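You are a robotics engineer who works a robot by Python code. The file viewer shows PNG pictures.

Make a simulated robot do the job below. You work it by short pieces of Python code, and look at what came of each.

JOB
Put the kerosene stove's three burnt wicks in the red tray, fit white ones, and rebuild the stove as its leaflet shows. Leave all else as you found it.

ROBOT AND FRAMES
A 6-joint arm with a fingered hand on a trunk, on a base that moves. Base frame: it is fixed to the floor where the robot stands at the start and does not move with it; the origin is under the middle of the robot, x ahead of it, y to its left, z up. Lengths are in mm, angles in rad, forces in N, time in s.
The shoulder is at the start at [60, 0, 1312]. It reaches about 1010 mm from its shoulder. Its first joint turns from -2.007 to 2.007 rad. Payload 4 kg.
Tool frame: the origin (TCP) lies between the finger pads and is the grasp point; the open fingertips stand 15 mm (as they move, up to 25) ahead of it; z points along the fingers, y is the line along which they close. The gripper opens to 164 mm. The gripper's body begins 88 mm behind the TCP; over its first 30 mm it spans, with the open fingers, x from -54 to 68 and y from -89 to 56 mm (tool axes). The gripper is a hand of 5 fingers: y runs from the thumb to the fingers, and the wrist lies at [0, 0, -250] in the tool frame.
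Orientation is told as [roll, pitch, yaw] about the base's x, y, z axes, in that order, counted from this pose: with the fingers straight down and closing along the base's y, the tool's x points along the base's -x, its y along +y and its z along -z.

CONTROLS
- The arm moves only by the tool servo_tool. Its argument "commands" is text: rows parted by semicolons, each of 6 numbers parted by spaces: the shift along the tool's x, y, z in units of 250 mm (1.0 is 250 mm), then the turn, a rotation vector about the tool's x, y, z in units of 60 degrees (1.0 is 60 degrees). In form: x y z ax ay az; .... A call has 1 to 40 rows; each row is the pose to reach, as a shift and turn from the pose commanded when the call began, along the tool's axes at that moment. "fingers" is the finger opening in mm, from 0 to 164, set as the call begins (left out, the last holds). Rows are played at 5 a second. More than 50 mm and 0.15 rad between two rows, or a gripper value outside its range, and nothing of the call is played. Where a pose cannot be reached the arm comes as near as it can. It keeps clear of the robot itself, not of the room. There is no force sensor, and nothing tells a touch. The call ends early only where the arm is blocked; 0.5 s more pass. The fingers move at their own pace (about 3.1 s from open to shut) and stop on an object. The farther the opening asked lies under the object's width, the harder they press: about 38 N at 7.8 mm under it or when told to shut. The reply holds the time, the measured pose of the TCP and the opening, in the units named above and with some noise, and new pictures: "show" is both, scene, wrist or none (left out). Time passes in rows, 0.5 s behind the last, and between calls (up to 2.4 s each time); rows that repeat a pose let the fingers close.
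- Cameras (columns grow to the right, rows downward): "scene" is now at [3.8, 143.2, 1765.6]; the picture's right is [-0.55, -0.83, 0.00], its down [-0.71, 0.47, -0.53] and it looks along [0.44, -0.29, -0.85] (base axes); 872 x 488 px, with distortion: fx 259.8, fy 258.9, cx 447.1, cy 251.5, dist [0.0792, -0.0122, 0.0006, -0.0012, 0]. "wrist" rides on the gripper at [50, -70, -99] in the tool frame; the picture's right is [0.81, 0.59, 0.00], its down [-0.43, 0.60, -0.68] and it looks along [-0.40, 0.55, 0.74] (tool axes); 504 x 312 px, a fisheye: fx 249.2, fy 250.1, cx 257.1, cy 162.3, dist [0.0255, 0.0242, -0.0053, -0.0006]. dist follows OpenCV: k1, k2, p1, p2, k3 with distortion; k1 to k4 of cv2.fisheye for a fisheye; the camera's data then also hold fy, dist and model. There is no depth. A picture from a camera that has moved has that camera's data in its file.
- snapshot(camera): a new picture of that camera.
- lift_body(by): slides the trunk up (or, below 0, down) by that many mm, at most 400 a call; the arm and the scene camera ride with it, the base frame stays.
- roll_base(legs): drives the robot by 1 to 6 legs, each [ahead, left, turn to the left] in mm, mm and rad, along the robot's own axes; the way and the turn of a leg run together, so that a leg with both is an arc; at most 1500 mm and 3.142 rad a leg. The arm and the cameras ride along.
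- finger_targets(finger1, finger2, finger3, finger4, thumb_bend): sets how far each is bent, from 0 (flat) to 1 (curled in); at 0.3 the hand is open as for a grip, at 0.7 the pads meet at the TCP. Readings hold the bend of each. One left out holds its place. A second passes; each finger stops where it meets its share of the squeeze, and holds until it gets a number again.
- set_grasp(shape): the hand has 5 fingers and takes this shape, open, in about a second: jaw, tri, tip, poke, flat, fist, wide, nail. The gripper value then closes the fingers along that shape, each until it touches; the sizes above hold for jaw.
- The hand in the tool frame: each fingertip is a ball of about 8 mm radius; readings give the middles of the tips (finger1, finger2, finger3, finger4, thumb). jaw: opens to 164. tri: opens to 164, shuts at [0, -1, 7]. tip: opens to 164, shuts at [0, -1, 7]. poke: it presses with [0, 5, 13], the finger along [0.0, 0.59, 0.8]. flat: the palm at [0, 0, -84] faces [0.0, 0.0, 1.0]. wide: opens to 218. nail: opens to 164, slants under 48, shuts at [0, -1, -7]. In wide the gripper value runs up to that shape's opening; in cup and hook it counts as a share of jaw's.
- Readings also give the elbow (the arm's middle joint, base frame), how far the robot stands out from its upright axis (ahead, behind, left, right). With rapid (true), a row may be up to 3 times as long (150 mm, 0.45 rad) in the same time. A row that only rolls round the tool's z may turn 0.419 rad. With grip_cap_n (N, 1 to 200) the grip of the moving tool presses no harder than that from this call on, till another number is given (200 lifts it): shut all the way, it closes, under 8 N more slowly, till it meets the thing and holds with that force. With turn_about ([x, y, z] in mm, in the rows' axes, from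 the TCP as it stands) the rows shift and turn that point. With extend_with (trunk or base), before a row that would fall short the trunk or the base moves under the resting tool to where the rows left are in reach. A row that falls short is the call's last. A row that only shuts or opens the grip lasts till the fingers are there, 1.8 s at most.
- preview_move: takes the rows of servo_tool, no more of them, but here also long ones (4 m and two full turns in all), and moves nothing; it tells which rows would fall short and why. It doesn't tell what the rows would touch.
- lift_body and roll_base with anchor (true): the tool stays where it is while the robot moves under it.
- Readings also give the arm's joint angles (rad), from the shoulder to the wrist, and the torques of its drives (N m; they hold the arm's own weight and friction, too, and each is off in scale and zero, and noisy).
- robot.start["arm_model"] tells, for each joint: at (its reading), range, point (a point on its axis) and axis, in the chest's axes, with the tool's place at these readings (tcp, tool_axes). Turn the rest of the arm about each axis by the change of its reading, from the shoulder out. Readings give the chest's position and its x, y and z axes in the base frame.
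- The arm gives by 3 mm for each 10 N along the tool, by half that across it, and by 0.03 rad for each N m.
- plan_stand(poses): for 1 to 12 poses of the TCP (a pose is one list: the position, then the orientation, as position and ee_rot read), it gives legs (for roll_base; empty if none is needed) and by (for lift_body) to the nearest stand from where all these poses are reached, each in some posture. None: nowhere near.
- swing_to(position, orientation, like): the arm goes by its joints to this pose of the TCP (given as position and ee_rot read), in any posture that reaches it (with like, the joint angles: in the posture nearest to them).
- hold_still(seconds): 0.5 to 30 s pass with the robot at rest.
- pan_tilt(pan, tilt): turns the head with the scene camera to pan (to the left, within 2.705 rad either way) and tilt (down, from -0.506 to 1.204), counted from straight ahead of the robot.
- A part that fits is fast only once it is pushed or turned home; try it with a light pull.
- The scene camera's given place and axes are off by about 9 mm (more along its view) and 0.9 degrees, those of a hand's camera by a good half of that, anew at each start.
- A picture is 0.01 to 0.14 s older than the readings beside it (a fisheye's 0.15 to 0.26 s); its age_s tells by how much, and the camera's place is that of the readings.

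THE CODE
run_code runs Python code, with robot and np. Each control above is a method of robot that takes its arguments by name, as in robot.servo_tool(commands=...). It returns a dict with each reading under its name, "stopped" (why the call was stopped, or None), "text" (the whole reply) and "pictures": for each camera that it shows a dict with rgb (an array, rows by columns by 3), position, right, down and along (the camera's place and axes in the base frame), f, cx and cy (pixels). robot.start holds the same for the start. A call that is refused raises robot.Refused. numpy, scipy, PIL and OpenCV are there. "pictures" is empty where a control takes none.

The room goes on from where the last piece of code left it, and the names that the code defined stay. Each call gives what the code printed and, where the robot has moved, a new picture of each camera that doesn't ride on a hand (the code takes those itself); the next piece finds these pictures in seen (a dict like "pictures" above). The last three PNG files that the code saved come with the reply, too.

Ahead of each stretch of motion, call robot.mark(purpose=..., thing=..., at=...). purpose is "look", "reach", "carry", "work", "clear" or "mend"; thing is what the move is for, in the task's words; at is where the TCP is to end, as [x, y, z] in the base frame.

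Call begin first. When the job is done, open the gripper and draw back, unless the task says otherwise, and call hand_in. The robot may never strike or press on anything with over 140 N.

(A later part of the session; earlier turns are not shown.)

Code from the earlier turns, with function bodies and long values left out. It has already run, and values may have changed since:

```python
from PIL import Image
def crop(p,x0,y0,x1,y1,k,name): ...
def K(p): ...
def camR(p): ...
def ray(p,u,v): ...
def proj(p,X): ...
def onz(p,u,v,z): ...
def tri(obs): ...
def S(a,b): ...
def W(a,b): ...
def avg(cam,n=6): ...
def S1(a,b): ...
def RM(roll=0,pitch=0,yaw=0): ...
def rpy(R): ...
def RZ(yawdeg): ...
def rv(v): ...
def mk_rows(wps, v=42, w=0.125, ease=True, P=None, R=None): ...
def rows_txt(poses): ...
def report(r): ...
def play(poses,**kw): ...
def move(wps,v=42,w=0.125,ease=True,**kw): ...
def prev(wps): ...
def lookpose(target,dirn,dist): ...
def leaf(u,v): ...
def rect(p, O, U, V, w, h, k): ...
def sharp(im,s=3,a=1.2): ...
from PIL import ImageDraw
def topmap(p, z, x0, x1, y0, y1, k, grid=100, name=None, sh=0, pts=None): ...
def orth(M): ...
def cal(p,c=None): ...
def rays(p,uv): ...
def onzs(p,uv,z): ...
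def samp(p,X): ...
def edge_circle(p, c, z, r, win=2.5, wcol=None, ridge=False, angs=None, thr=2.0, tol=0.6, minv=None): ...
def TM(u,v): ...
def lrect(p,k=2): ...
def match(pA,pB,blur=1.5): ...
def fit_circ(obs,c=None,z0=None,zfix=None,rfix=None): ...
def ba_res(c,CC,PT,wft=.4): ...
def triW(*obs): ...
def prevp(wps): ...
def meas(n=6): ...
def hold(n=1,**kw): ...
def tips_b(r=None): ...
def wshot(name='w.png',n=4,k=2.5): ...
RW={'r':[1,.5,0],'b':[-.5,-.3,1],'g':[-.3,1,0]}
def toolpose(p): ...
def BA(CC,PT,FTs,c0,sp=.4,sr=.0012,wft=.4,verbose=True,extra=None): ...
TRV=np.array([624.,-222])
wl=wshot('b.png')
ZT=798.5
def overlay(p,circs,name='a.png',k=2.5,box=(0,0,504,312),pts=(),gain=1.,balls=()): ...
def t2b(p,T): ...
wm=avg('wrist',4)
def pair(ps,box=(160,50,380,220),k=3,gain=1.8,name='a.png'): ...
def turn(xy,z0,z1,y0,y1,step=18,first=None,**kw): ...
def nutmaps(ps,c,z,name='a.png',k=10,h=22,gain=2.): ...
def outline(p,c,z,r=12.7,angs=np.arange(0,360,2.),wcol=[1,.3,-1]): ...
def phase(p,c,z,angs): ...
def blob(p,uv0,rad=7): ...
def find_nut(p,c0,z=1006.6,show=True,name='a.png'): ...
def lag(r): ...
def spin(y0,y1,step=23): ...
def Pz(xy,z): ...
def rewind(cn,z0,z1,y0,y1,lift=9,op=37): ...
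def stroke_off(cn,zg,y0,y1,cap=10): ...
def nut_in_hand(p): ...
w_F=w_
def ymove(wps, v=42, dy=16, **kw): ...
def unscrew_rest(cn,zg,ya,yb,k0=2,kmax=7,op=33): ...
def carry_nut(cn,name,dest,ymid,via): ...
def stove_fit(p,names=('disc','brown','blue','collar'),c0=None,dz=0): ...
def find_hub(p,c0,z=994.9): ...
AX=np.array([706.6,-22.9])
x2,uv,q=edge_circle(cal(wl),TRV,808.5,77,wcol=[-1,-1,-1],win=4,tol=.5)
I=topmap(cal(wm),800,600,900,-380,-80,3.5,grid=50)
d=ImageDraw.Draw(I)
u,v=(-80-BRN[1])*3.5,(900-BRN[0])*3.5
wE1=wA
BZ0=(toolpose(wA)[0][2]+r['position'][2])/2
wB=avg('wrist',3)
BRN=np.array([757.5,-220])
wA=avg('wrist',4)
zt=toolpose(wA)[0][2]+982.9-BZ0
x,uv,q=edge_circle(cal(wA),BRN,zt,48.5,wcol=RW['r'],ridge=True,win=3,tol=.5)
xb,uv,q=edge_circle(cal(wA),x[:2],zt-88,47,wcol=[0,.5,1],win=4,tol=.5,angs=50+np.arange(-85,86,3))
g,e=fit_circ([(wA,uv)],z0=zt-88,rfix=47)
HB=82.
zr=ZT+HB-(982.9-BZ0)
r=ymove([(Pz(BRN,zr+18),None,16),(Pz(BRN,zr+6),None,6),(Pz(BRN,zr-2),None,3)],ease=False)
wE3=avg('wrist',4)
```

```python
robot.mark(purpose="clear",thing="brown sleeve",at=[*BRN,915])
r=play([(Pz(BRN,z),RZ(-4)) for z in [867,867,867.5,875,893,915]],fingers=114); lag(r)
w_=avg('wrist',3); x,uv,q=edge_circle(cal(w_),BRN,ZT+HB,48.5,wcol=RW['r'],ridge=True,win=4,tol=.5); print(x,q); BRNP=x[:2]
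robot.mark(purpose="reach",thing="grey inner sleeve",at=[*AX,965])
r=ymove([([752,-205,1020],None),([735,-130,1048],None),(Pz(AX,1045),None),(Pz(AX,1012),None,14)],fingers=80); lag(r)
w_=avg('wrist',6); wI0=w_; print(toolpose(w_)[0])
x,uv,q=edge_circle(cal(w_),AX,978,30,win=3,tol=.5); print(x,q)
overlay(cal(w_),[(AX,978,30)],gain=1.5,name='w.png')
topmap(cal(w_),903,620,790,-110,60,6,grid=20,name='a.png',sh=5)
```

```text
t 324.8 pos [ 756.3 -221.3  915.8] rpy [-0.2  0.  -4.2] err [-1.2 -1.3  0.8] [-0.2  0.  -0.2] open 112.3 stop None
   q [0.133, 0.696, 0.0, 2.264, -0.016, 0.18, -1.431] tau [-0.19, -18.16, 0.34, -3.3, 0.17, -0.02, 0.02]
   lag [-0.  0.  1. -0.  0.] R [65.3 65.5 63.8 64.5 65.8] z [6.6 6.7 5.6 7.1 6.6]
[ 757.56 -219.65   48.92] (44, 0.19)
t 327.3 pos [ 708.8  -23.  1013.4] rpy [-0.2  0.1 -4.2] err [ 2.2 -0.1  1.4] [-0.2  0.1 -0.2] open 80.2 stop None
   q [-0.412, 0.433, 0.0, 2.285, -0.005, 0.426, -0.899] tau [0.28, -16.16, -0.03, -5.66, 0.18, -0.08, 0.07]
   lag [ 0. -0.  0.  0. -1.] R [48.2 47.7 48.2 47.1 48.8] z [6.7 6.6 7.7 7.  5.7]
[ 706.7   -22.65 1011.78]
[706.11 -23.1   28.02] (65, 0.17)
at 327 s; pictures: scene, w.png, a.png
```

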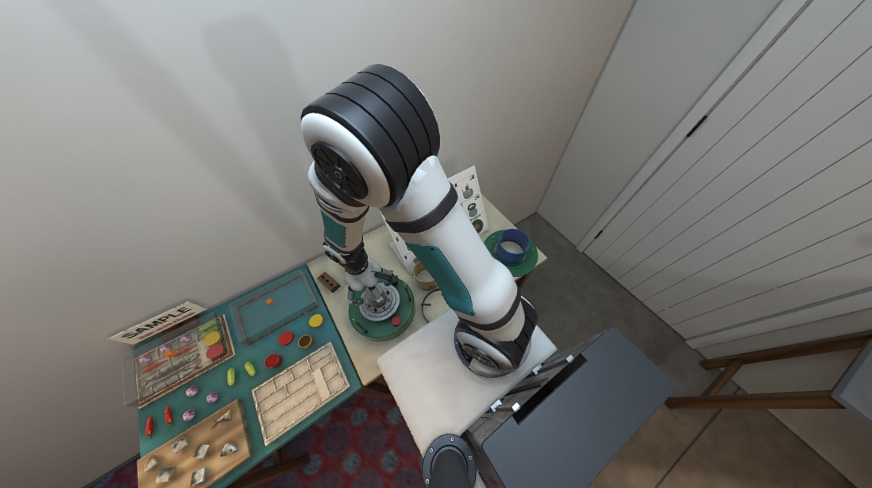

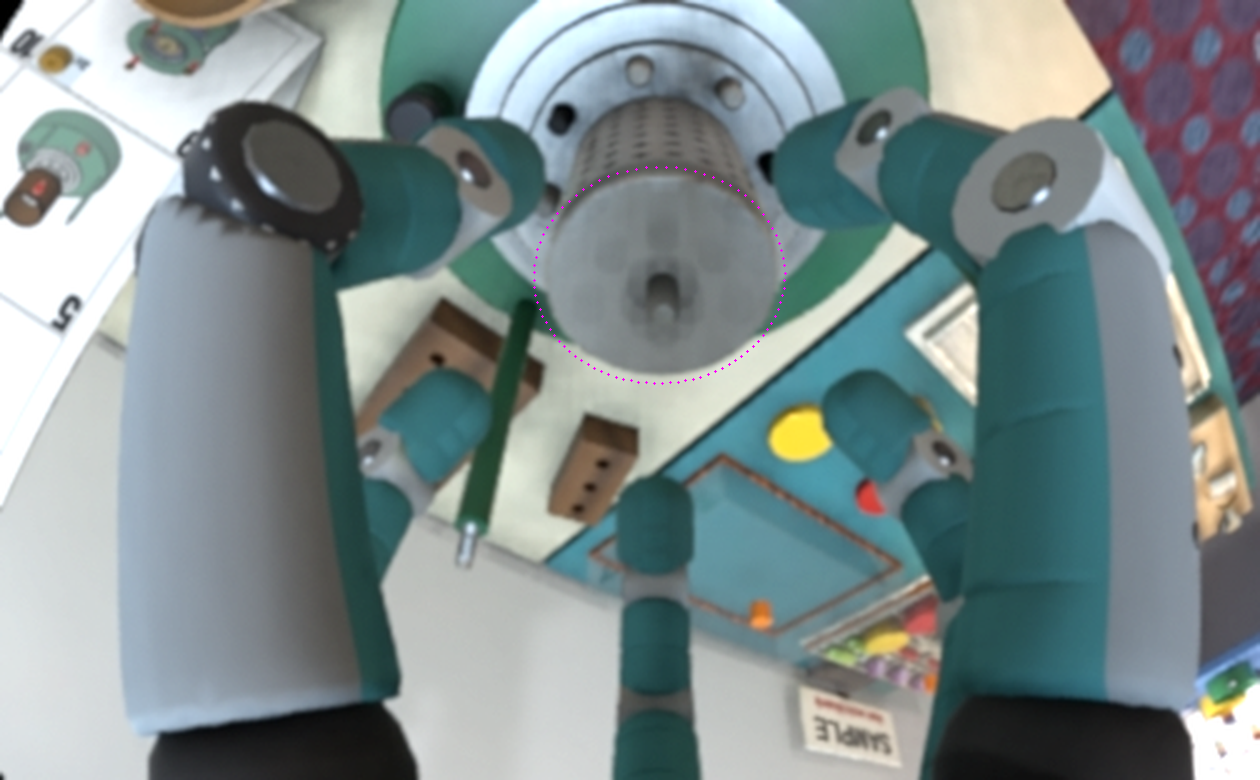

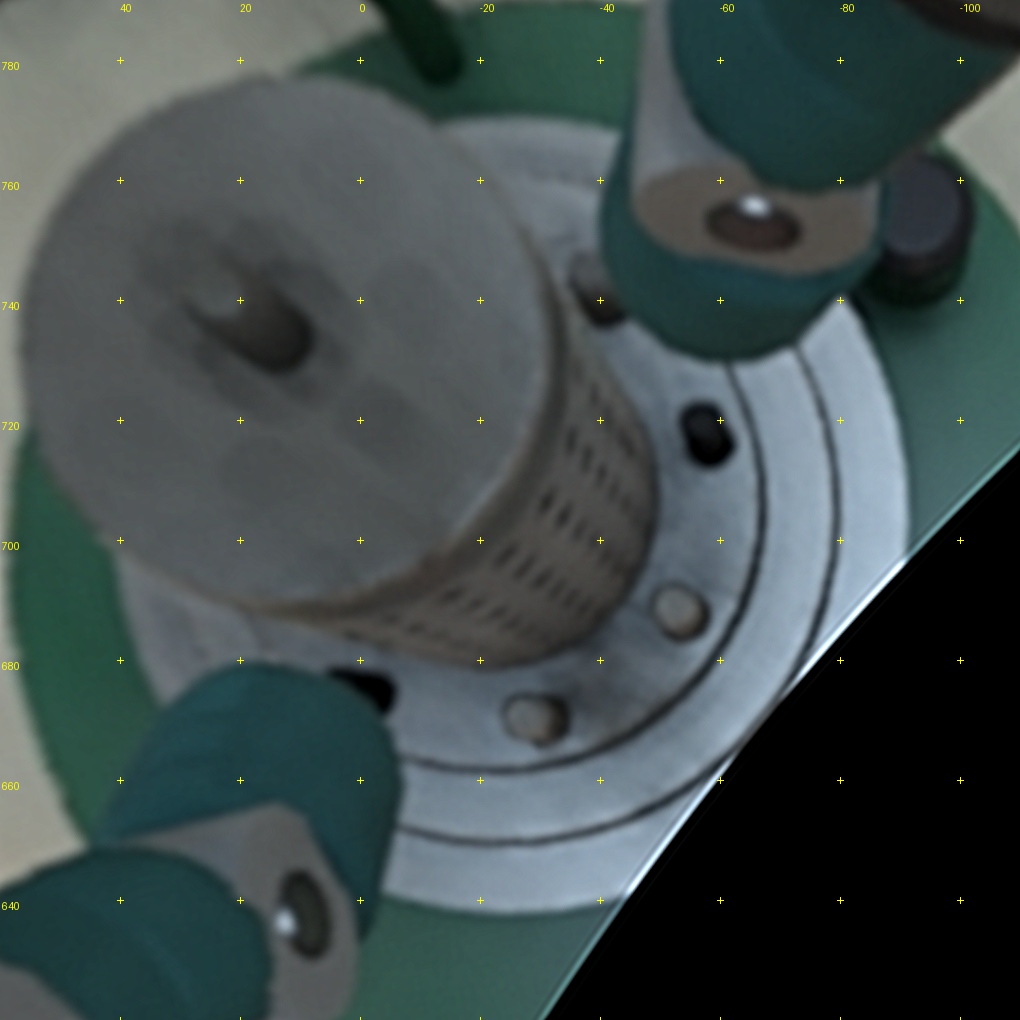

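```python
AX=np.array([706.4,-23.0])
r=ymove([(Pz(AX,980),None,14),(Pz(AX,964),None,8)],ease=False,fingers=74)
r=hold(3,fingers=38,grip_cap_n=18); lag(r)
wA=avg('wrist',3); wI1=wA; IZ0=(toolpose(wA)[0][2]+r['position'][2])/2; print(toolpose(wA)[0],IZ0)
INN=np.array([548.,66])
robot.mark(purpose="carry",thing="grey inner sleeve",at=[*INN,857])
r=ymove([(Pz(AX,982),None,3)],ease=False); lag(r)
wB=avg('wrist',3); print(toolpose(wB)[0]); wI2=wB
pair([wA,wB],box=(130,0,390,240),k=2.6,gain=1.5)
```

```text
t 328.6 pos [707.4 -22.3 963.8] rpy [-0.2  0.  -4.2] err [ 1.   0.7 -0.2] [-0.2  0.  -0.2] open 73.6 stop None
   q [-0.414, 0.571, 0.0, 2.258, -0.007, 0.314, -0.894] tau [0.31, -18.14, 0.02, -3.9, 0.1, -0.13, 0.1]
t 329.9 pos [707.3 -22.3 963.9] rpy [-0.2  0.  -4.2] err [ 0.9  0.7 -0.1] [-0.2  0.  -0.2] open 51.5 stop None
   q [-0.414, 0.569, 0.0, 2.258, -0.007, 0.314, -0.894] tau [0.05, -18.57, 0.22, -4.17, 0.09, -0.17, 0.16]
   lag [-0.  1. -0. -1.  1.] R [34.4 34.9 33.3 31.9 33.2] z [5.7 6.2 6.  6.4 5.8]
[706.18 -22.51 964.05] 963.9766900454833
t 331.4 pos [706.2 -23.1 981.4] rpy [-0.2  0.  -4.2] err [-0.2 -0.1 -0.6] [-0.2  0.  -0.2] open 52.3 stop None
   q [-0.415, 0.517, 0.0, 2.274, -0.005, 0.353, -0.894] tau [-0.74, -16.47, 0.24, -5.18, 0.05, 0.02, 0.11]
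   lag [-0.  1. -0. -1.  1.] R [34.4 34.9 33.3 31.9 33.2] z [5.7 6.2 6.  6.4 5.8]
[705.29 -22.69 982.64]
at 331 s; pictures: scene, a.png
```

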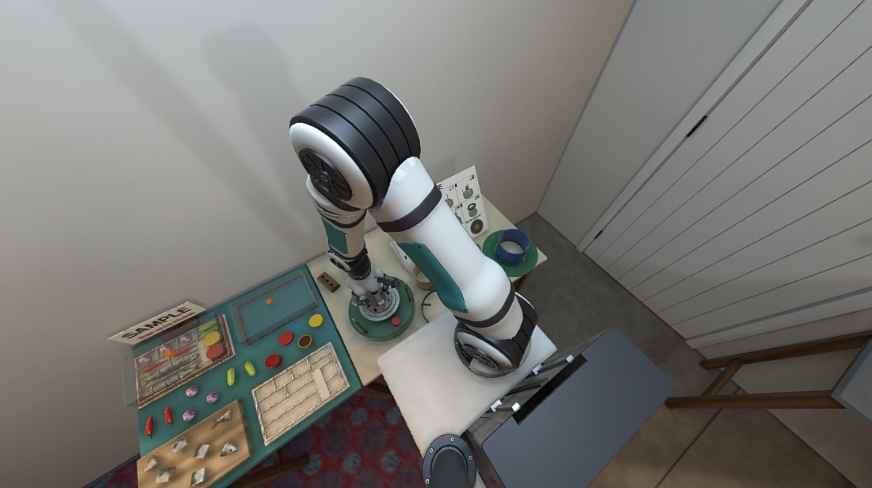

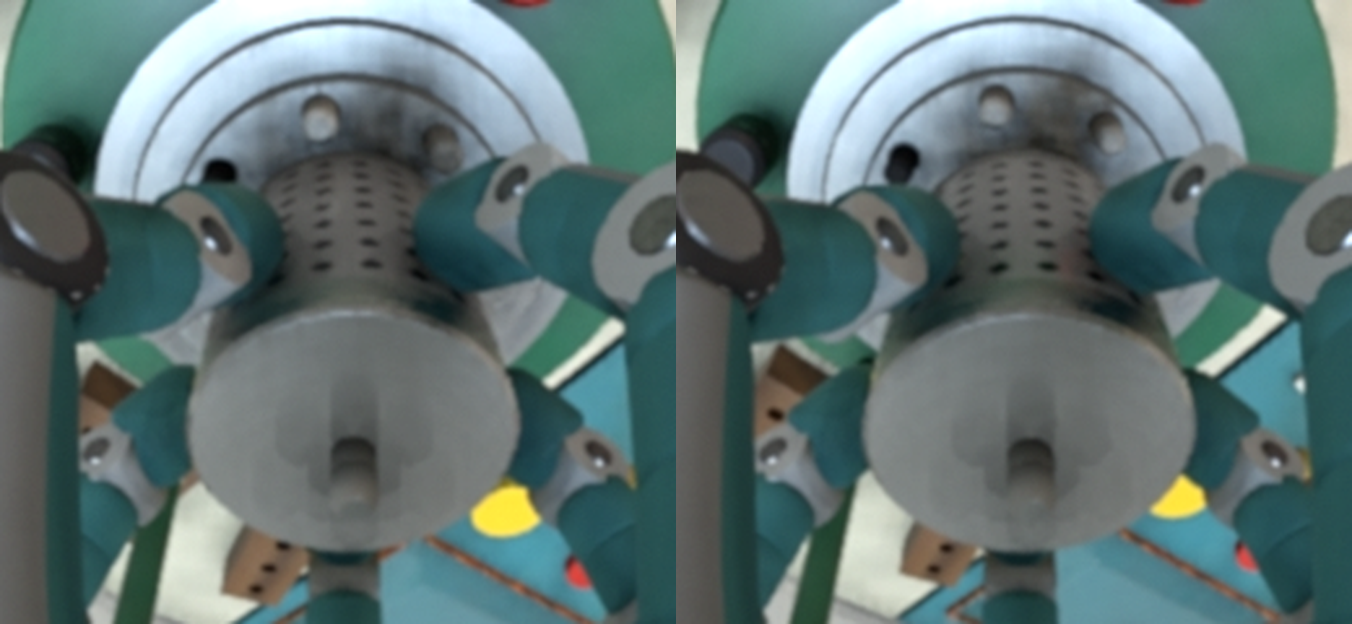

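```python
wps=[(Pz(AX,1010),-4,14),(Pz(AX,1092),-20,28),([600,45,1095],-70,36),(Pz(INN,1050),-84,30),(Pz(INN,930),-84,30),(Pz(INN,895),-84,16)]
ymove(wps,dry=True,dy=8)
r=ymove(wps,dy=12); lag(r)
wA=avg('wrist',4); print(toolpose(wA)[0]); wI3=wA
zt=toolpose(wA)[0][2]+978-IZ0
x,uv,q=edge_circle(cal(wA),INN,zt,28,win=3,tol=.5); print(x,q)
xb,uv,q=edge_circle(cal(wA),x[:2],zt-72,28,win=4,tol=.5,angs=150+np.arange(-50,51,3)); print(xb,q)
overlay(cal(wA),[(INN,800,28),(x[:2],zt-72,28),(x[:2],zt,28)],gain=1.5,name='w.png')
```

```text
every row is in reach
fingertips at the last pose, as now bent (base frame): [[534.0, 98.0, 889.0], [574.0, 89.0, 889.0], [577.0, 50.0, 889.0], [541.0, 34.0, 889.0], [515.0, 63.0, 889.0]]
t 335.7 pos [548.8  67.1 894.6] rpy [ -0.1  -0.3 -83.7] err [ 0.8  1.1 -0.4] [-0.3  0.1  0.3] open 52.7 stop None
   q [-0.904, 0.747, 0.0, 2.304, -0.016, 0.094, 0.995] tau [-0.18, -18.64, 0.42, -1.13, 0.07, -0.1, 0.14]
   lag [ 1.  1. -0. -1.  1.] R [34.7 34.9 33.3 31.9 33.2] z [6.9 6.2 6.  6.4 5.8]
[547.21  66.77 893.75]
[548.46  66.38  29.2 ] (70, 0.24)
[545.08  69.34  22.05] (17, 0.18)
at 336 s; pictures: scene, w.png
```

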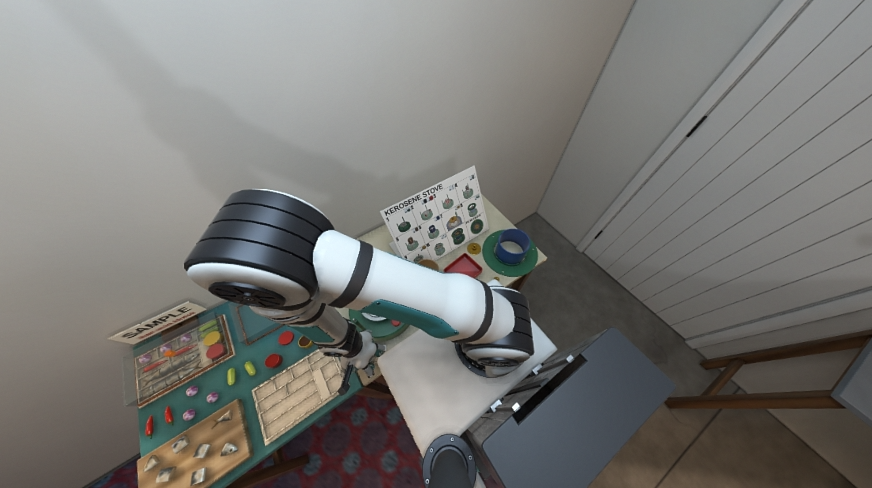

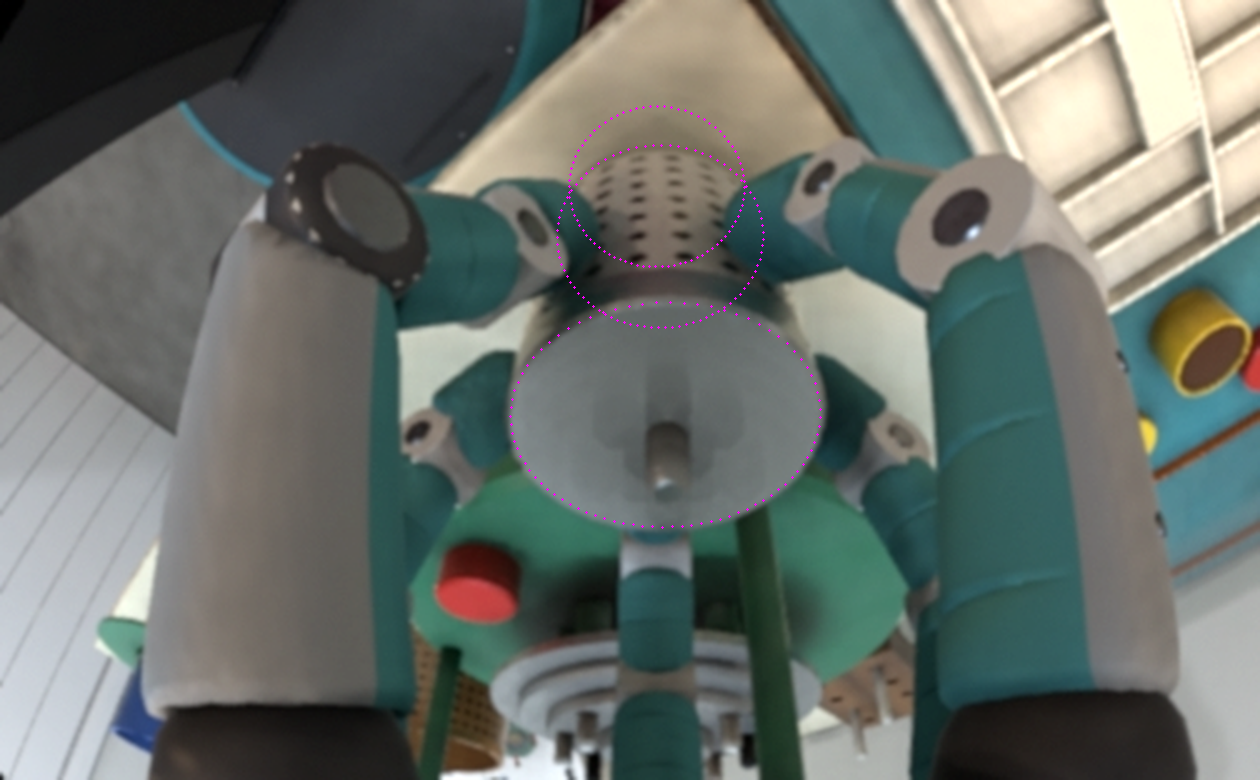

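```python
r=ymove([(Pz(INN,870),None,12),(Pz(INN,855),None,3.5)],ease=False); lag(r)
wA=avg('wrist',4); print(toolpose(wA)[0])
pair([wA],box=(0,0,504,312),k=2.5,name='w.png',gain=1.4)
```

```text
t 337.5 pos [548.4  66.2 856. ] rpy [ -0.1  -0.3 -83.7] err [0.4 0.2 1. ] [-0.3  0.1  0.3] open 52.2 stop None
   q [-0.908, 0.867, 0.0, 2.248, -0.049, 0.03, 1.031] tau [0.41, -18.8, -0.05, -1.44, 0.18, -0.19, 0.05]
   lag [ 1.  1. -0. -1.  1.] R [34.7 34.9 33.3 31.9 33.2] z [6.9 6.2 6.  6.4 5.8]
[547.66  66.95 855.73]
at 338 s; pictures: scene, w.png
```

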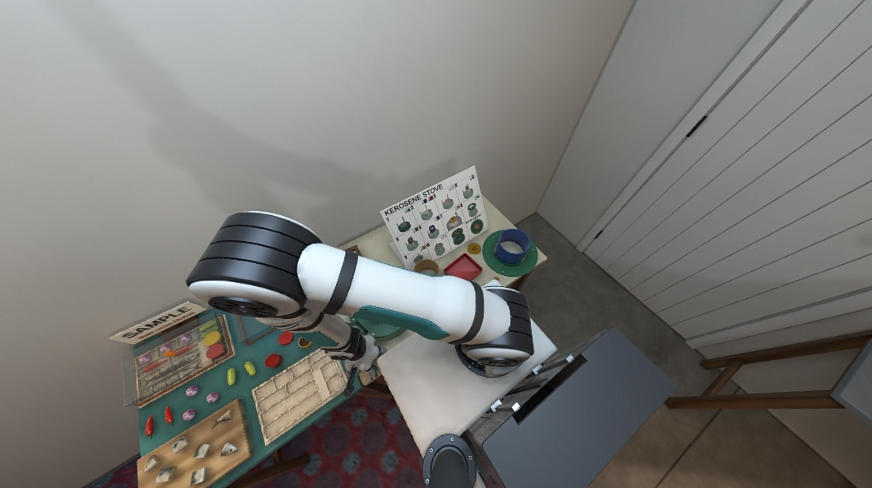

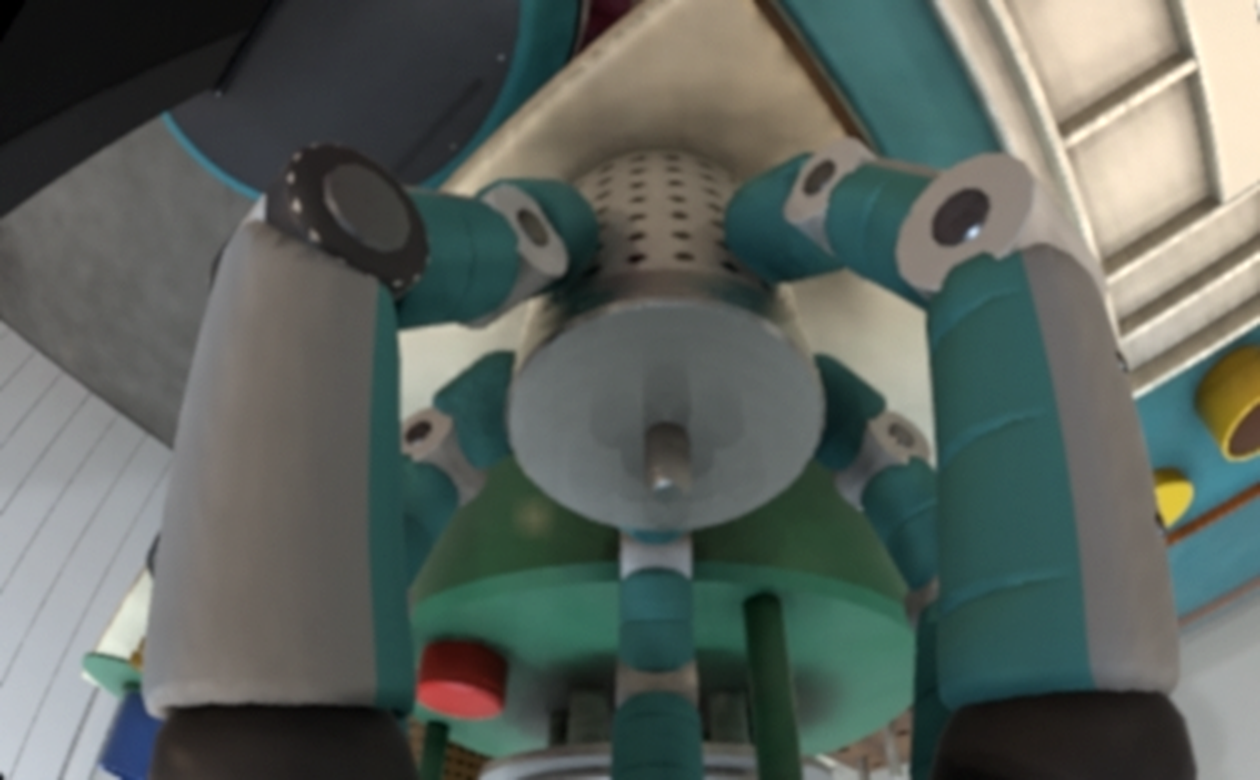

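```python
r=ymove([(Pz(INN,851),None,2)],ease=False); lag(r)
wA=avg('wrist',4); print(toolpose(wA)[0])
```

```text
t 338.1 pos [546.8  65.3 855.3] rpy [  0.   -0.2 -83.7] err [-1.2 -0.7  4.3] [-0.2 -0.   0.3] open 52.2 stop None
   q [-0.906, 0.873, 0.0, 2.246, -0.054, 0.026, 1.035] tau [1.43, -16.53, -0.34, -1.31, 0.1, -0.32, 0.07]
   lag [-1.  1. -0. -1.  1.] R [34.7 34.9 33.3 31.9 33.2] z [6.3 6.2 6.  6.4 5.8]
[547.69  67.16 855.19]
at 338 s; pictures: scene
```

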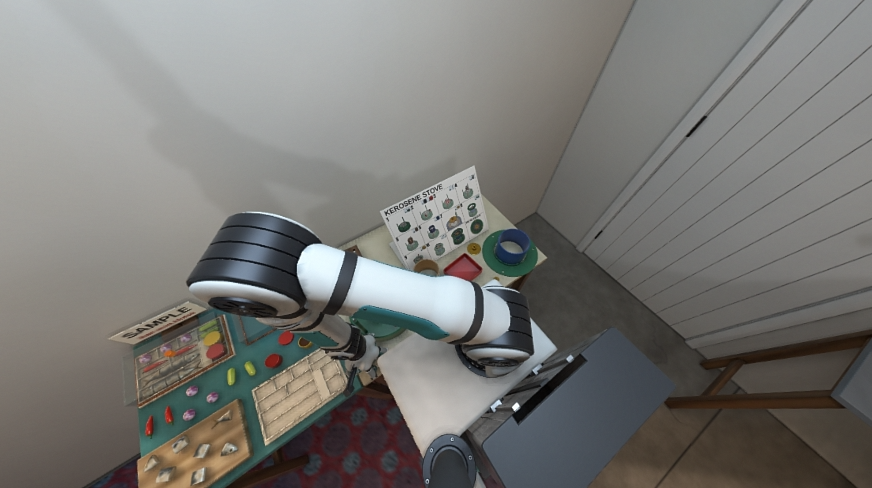

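```python
robot.mark(purpose="clear",thing="grey inner sleeve",at=[*INN,915])
r=play([(Pz(INN,z),RZ(-84)) for z in [854.5,855,855.5,862,880,905]],fingers=72); lag(r)
w_=avg('wrist',3); x,uv,q=edge_circle(cal(w_),INN,869.5,28.3,win=3,tol=.5); print(x,q); INNP=x[:2]; pair([w_],name='b.png')
robot.mark(purpose="reach",thing="burnt wicks",at=[*AX,1000])
r=ymove([(Pz(INN,1000),None),([575,55,1042],None),([660,5,1045],None),(Pz(AX,1030),None,25)],fingers=100); lag(r)
wW0=avg('wrist',8); print(toolpose(wW0)[0])
overlay(cal(wW0),[],gain=1.3,name='w.png')
topmap(cal(wW0),907,630,780,-98,52,7,grid=20,name='a.png',sh=5)
```

```text
t 339.9 pos [547.3  67.9 904.6] rpy [ -0.1  -0.3 -83.7] err [-0.7  1.9 -0.4] [-0.3  0.1  0.3] open 72.3 stop None
   q [-0.908, 0.712, 0.0, 2.314, -0.014, 0.117, 0.995] tau [0.79, -17.7, 0.1, -2.31, 0.24, -0.02, -0.01]
   lag [ 0.  2. -1.  1.  0.] R [43.9 44.6 44.6 44.1 44.2] z [6.4 6.2 6.1 7.1 6.8]
[548.9   66.31  28.98] (66, 0.14)
t 342.3 pos [ 706.4  -24.5 1029.2] rpy [ -0.1  -0.1 -84.1] err [ 0.  -1.5 -0.8] [-0.1  0.1 -0.1] open 99.4 stop None
   q [-0.412, 0.382, 0.0, 2.299, 0.0, 0.463, 0.494] tau [-0.52, -16.45, -0.16, -5.02, 0.1, -0.12, 0.12]
   lag [ 1.  0. -1.  1. -0.] R [58.7 58.1 58.  57.3 58. ] z [5.1 6.5 6.1 7.1 6.9]
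[ 706.16  -22.45 1028.3 ]
at 342 s; pictures: scene, b.png, w.png, a.png
```

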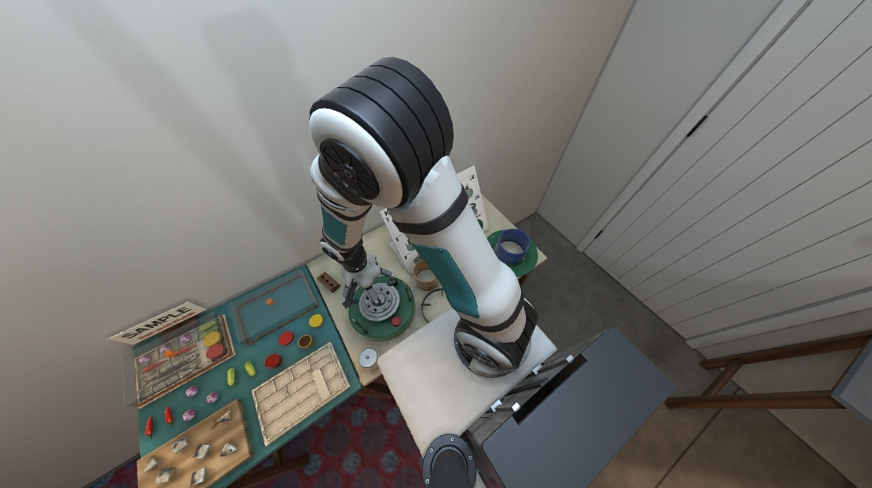

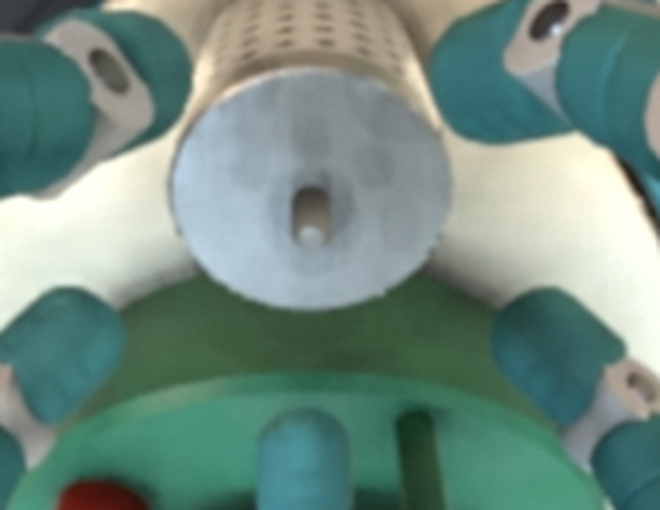

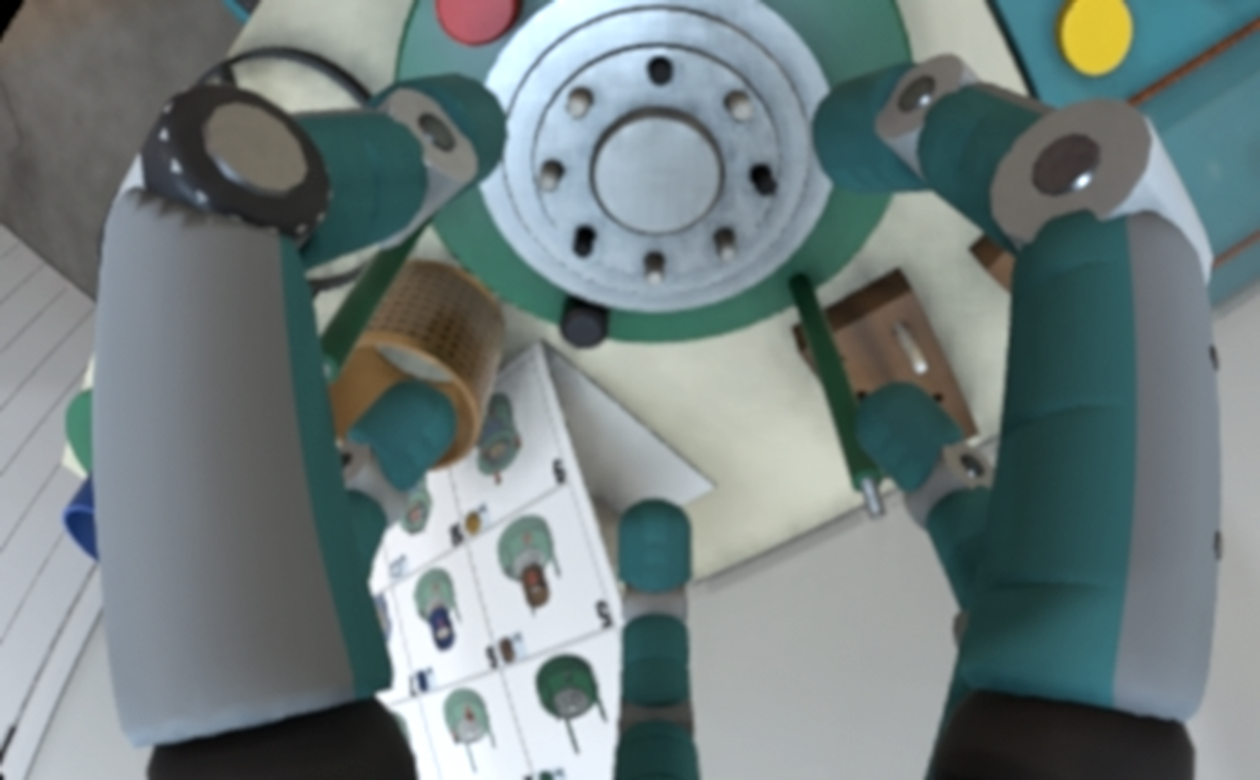

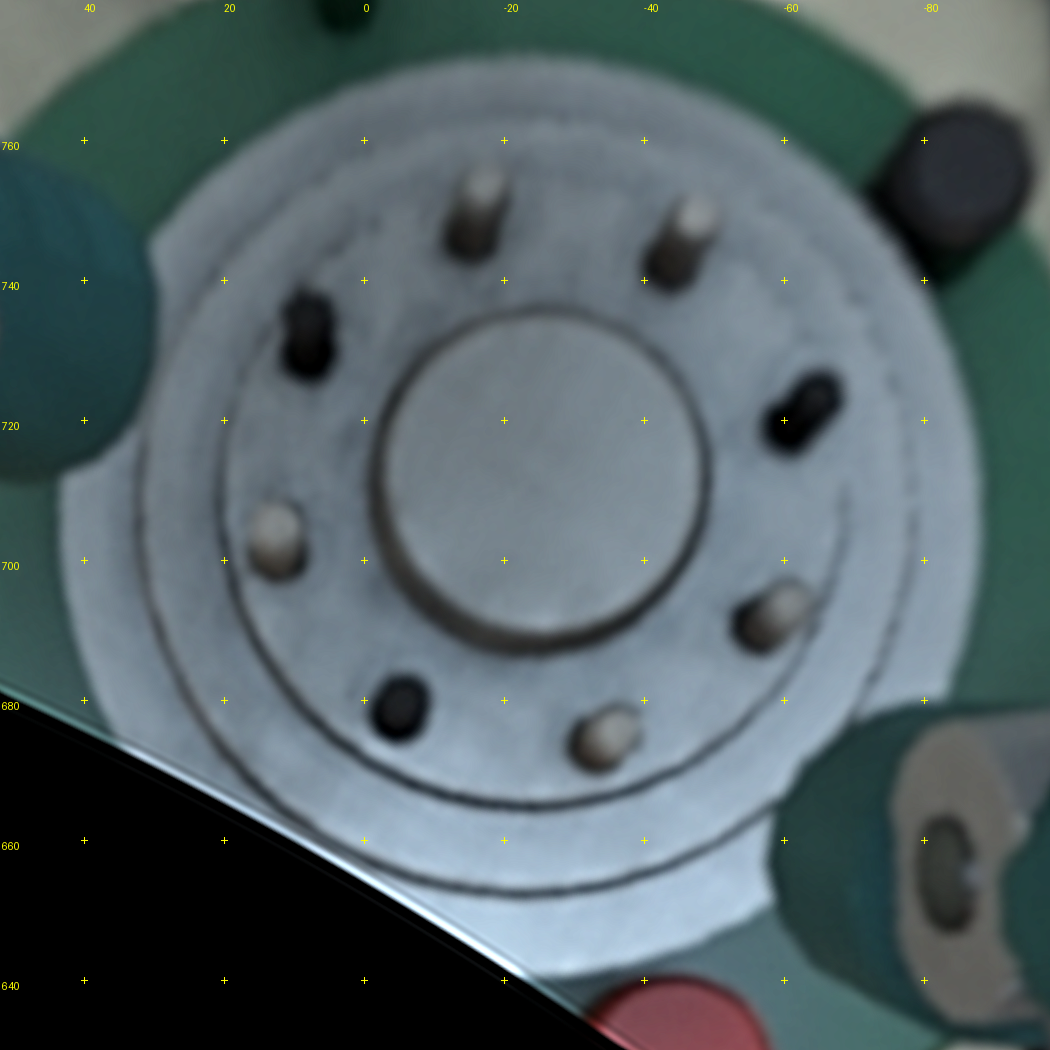

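```python
def shift(p,d):
    q=dict(p); q['position']=np.array(p['position'])+d; return q
for p_,nm in [(wI1,'I1'),(wI2,'I2'),(wE1,'E1'),(wI0,'I0'),(wW0,'W0')]:
    q=cal(p_); d=q['position'][:2]-AX; a0=np.degrees(np.arctan2(d[1],d[0]))
    print(nm,q['position'])
    for n,z,r_,rid in [('step1',904,43.5,True),('step2',898,56.5,True),('outer',894.5,69,False)]:
        try:
            x,uv,st=edge_circle(q,AX,z,r_,wcol=[-1,-1,-1] if rid else [1,-.6,.6],ridge=rid,win=5,tol=.5,angs=a0+(np.arange(-70,71,2) if nm!='W0' or rid else np.arange(0,360,3)))
            print('  ',n,x,st)
        except Exception as e: print('  ',n,'-')
A=topmap(cal(wI1),907,630,780,-98,52,4.4,grid=20,sh=4); B=topmap(cal(wI0),907,630,780,-98,52,4.4,grid=20,sh=4)
Image.fromarray(np.clip(np.hstack([np.array(A),np.array(B)])*1.4,0,255).astype(np.uint8)).save('a.png')
overlay(cal(wI3),[(AX,894.5,69),(AX,901,57),(AX,907,44)],k=7,box=(180,225,350,312),name='b.png',gain=1.4)
overlay(cal(wW0),[],k=8,box=(195,5,335,125),name='c.png',gain=1.4)
```

```text
I1 [ 658.53  -84.09 1057.54]
   step1 [706.51 -22.79  44.68] (39, 0.15)
   step2 [707.21 -21.98  57.93] (60, 0.08)
   outer [707.05 -22.1   70.09] (38, 0.07)
I2 [ 657.63  -84.09 1076.24]
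   step1 [707.96 -20.99  45.76] (47, 0.08)
   step2 [708.32 -20.59  58.75] (58, 0.08)
   outer [708.06 -20.94  70.9 ] (37, 0.08)
E1 [ 657.94  -85.3  1062.24]
   step1 [707.88 -22.67  42.93] (5, 0.16)
   step2 [706.53 -23.46  56.89] (45, 0.11)
   outer [706.98 -22.8   69.83] (22, 0.11)
I0 [ 659.32  -84.18 1105.42]
   step1 [706.31 -22.37  44.74] (48, 0.1)
   step2 [706.55 -21.95  57.31] (47, 0.08)
   outer [706.44 -22.14  69.32] (32, 0.08)
W0 [ 637.04   13.95 1121.57]
   step1 [710.26 -24.14  45.09] (68, 0.1)
   step2 [710.7  -24.45  57.67] (42, 0.12)
   outer [710.17 -24.39  69.6 ] (72, 0.18)
at 342 s; pictures: a.png, b.png, c.png
```

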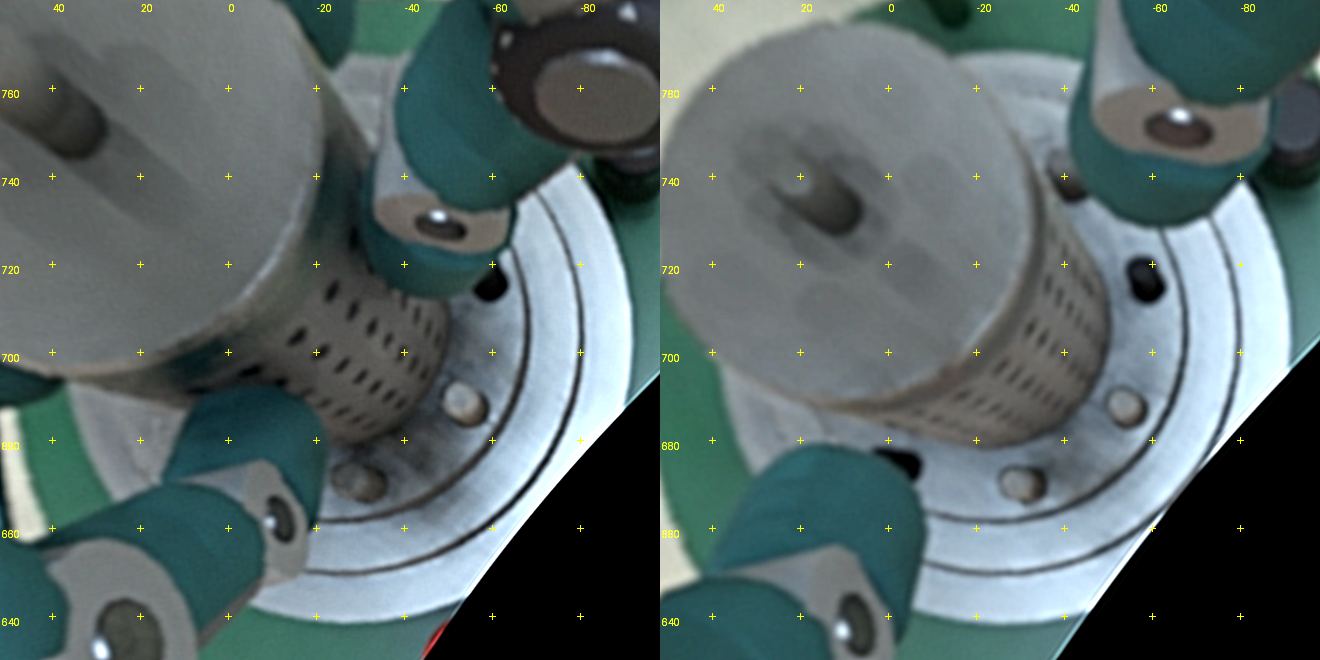

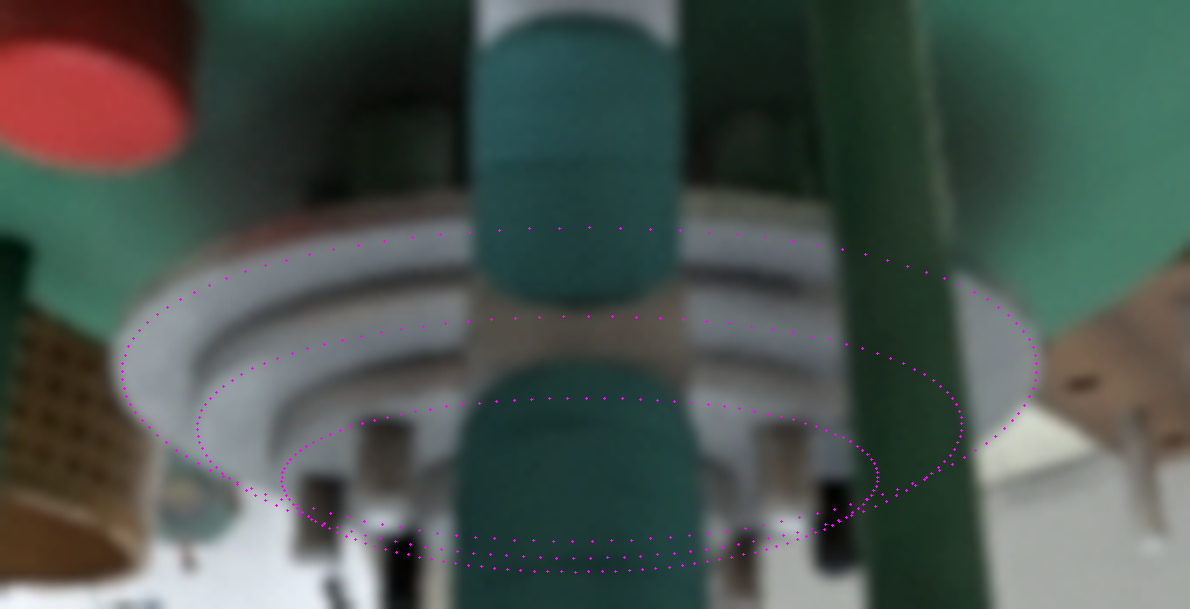

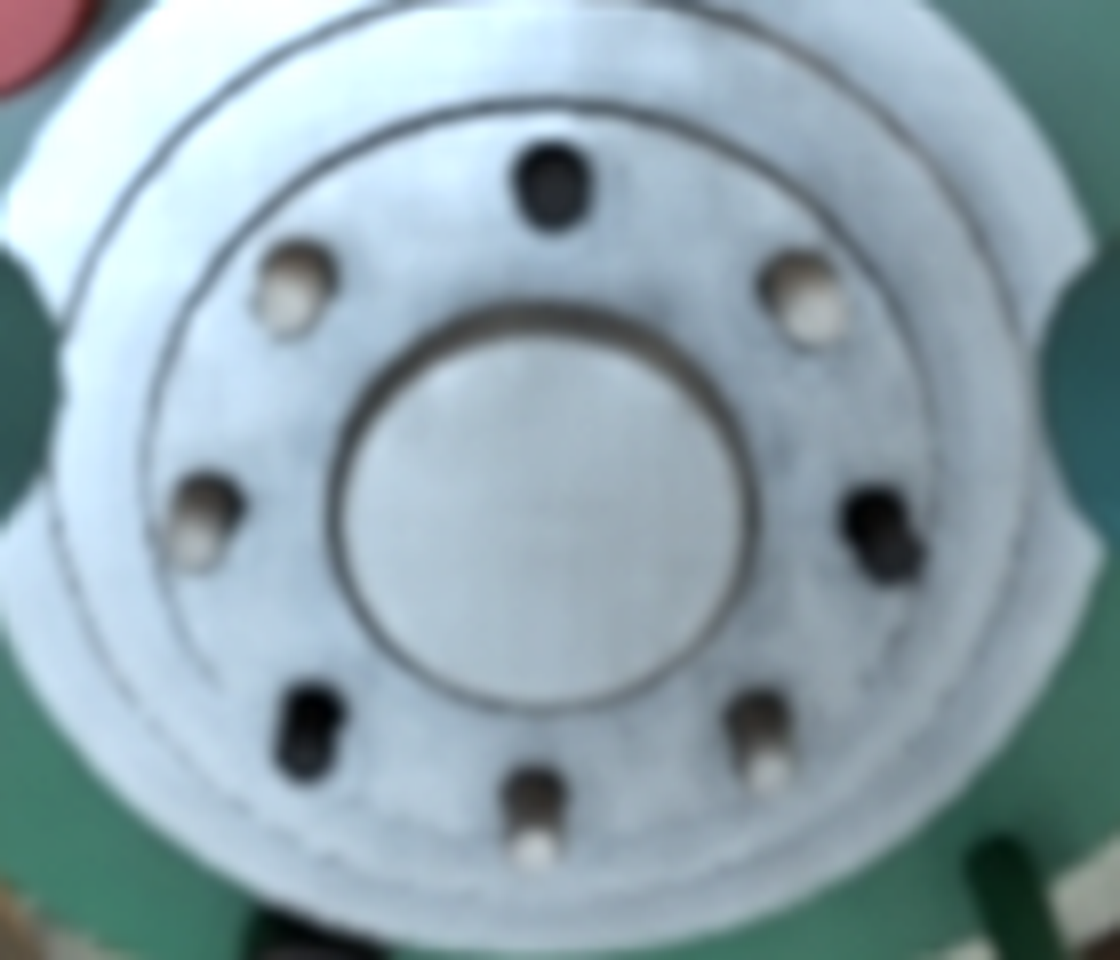

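```python
def WK(k): a=np.radians(13.9+45*k); return AX+37*np.array([np.cos(a),np.sin(a)])
print([WK(k) for k in (1,3,6)])
r=robot.set_grasp(shape='tip'); report(r); print(r['fingertips'],r['bend'])
r=ymove([(Pz(WK(3),1035),-70,3)],fingers=16,ease=False); print(r['fingertips'],r['bend'])
r=hold(1); print(r['fingertips'],r['bend'])
w_=wshot()
```

```text
[array([725.51,   8.68]), array([674.72,  -3.89]), array([715.29, -58.92])]
t 343.2 pos [ 704.3  -22.4 1029.9] rpy [  0.   -0.2 -84.2] err [-2.1  0.6 -0.1] [-0.2 -0.  -0.2] open 162.9 stop None
   q [-0.414, 0.38, 0.0, 2.3, -0.005, 0.461, 0.501] tau [0.07, -16.21, 0.36, -5.93, 0.25, -0.1, 0.09]
[[107.2, -35.0, -7.2], [52.7, 71.7, 6.5], [-52.0, 71.9, 7.5], [-107.4, -35.1, -5.7], [-0.1, -90.5, 6.9]] [0.1, 0.3, 0.3, 0.11, 0.31]
t 346.3 pos [ 674.1   -4.3 1037.3] rpy [ -0.2  -0.1 -70.1] err [-0.6 -0.4  2.3] [-0.1  0.1 -0.1] open 18.3 stop None
   q [-0.503, 0.342, 0.0, 2.337, 0.005, 0.464, 0.335] tau [0.25, -14.85, 0.27, -5.83, 0.29, 0.06, 0.13]
[[111.9, -36.2, -9.8], [6.5, 8.6, 5.2], [-8.1, 9.3, 5.3], [-112.1, -35.8, -10.1], [0.5, -14.0, 4.0]] [0.0, 0.69, 0.69, 0.0, 0.65]
t 346.8 pos [ 673.4   -3.7 1034.8] rpy [ -0.2   0.1 -70.2] err [-1.3  0.2 -0.2] [ 0.   0.2 -0.2] open 16.8 stop None
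   q [-0.501, 0.342, 0.0, 2.337, 0.005, 0.464, 0.333] tau [0.34, -14.53, 0.16, -5.68, 0.12, -0.06, 0.16]
[[112.2, -36.7, -11.2], [9.8, 12.9, 5.7], [-9.8, 12.9, 6.3], [-113.4, -36.5, -10.6], [0.0, -16.3, 5.8]] [0.0, 0.66, 0.66, 0.0, 0.66]
at 347 s; pictures: scene, w.png
```

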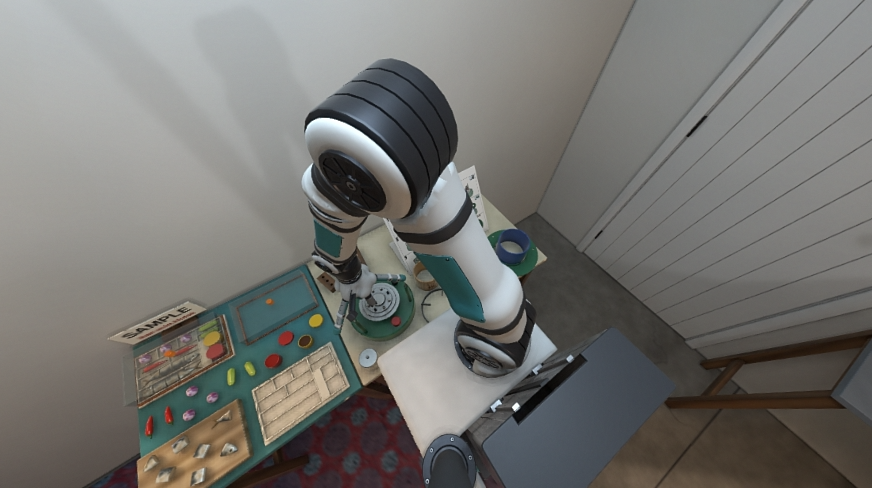

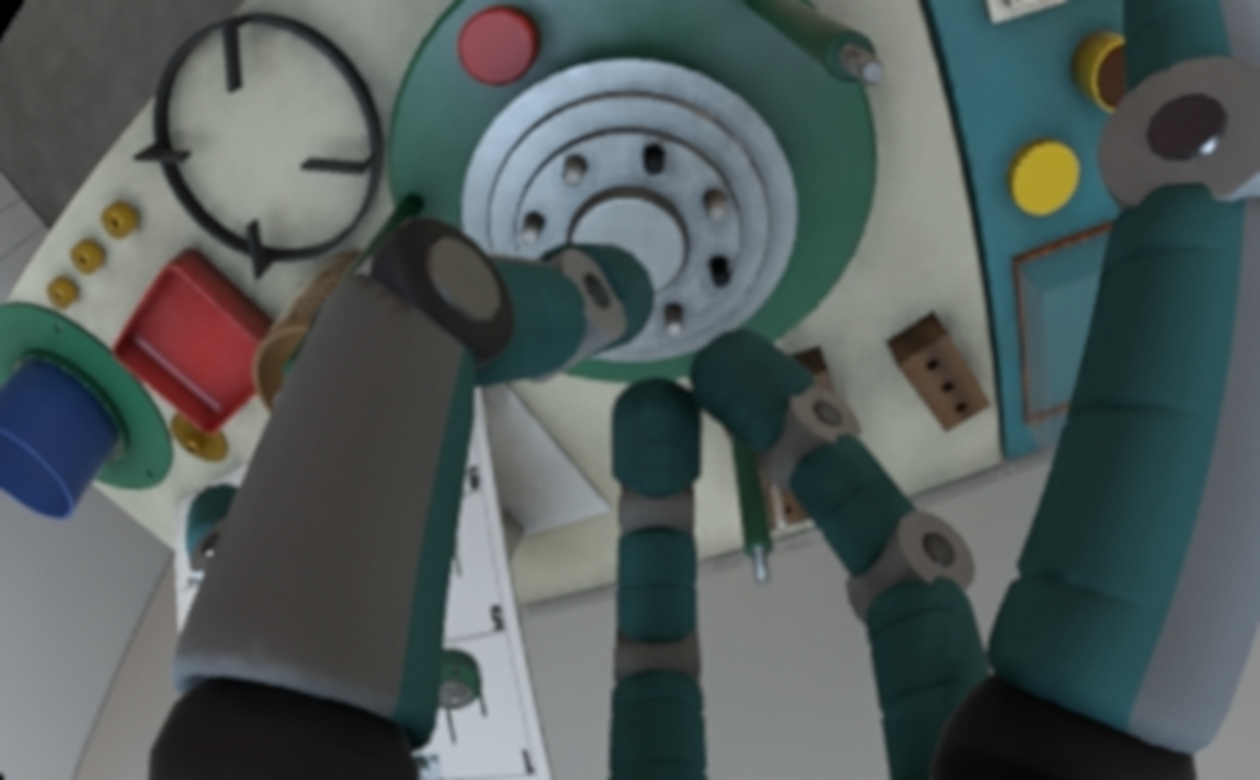

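```python
wT=w_
def tool_ray(u,v):
    q=cal(wT); P,R=toolpose(wT); return R.T@(q['position']-P),R.T@ray(q,u,v)
def on_finger(a,b,ang,off):
    o,d=tool_ray(*W(a,b)); e=np.array([np.cos(np.radians(ang)),np.sin(np.radians(ang)),0]); n=np.array([-e[1],e[0],0]); s=np.sign(o@n)
    X=o+d*((s*off-o@n)/(d@n)); return np.round([X@e,X[2]],1)
print('f2 knuckle',on_finger(937,548,54,9),'f2 distal',on_finger(826,412,54,8))
print('thumb knuckle',on_finger(462,280,270,11),'distal',on_finger(596,290,270,9))
print('f1 knuckle',on_finger(1186,126,-18,9))
print('f1 base',on_finger(1080,760,-18,9),'thumb base',on_finger(300,760,270,11))
# measure burner from this picture (hand at rest)
q=cal(wT); d=q['position'][:2]-AX; a0=np.degrees(np.arctan2(d[1],d[0]))
x,uv,st=edge_circle(q,AX,894.5,69.5,wcol=[1,-.6,.6],win=4,tol=.5); print(x,st)
topmap(q,906.5,650,765,-80,35,9,grid=10,name='a.png',sh=6)
```

```text
f2 knuckle [ 45.6 -37.8] f2 distal [30.3 -7.9]
thumb knuckle [ 51.4 -42.2] distal [ 30.6 -15.7]
f1 knuckle [ 80.7 -51.5]
f1 base [ 48.8 -86.9] thumb base [ 51.2 -86.3]
[707.21 -23.24  69.82] (68, 0.13)
at 347 s; pictures: a.png
```

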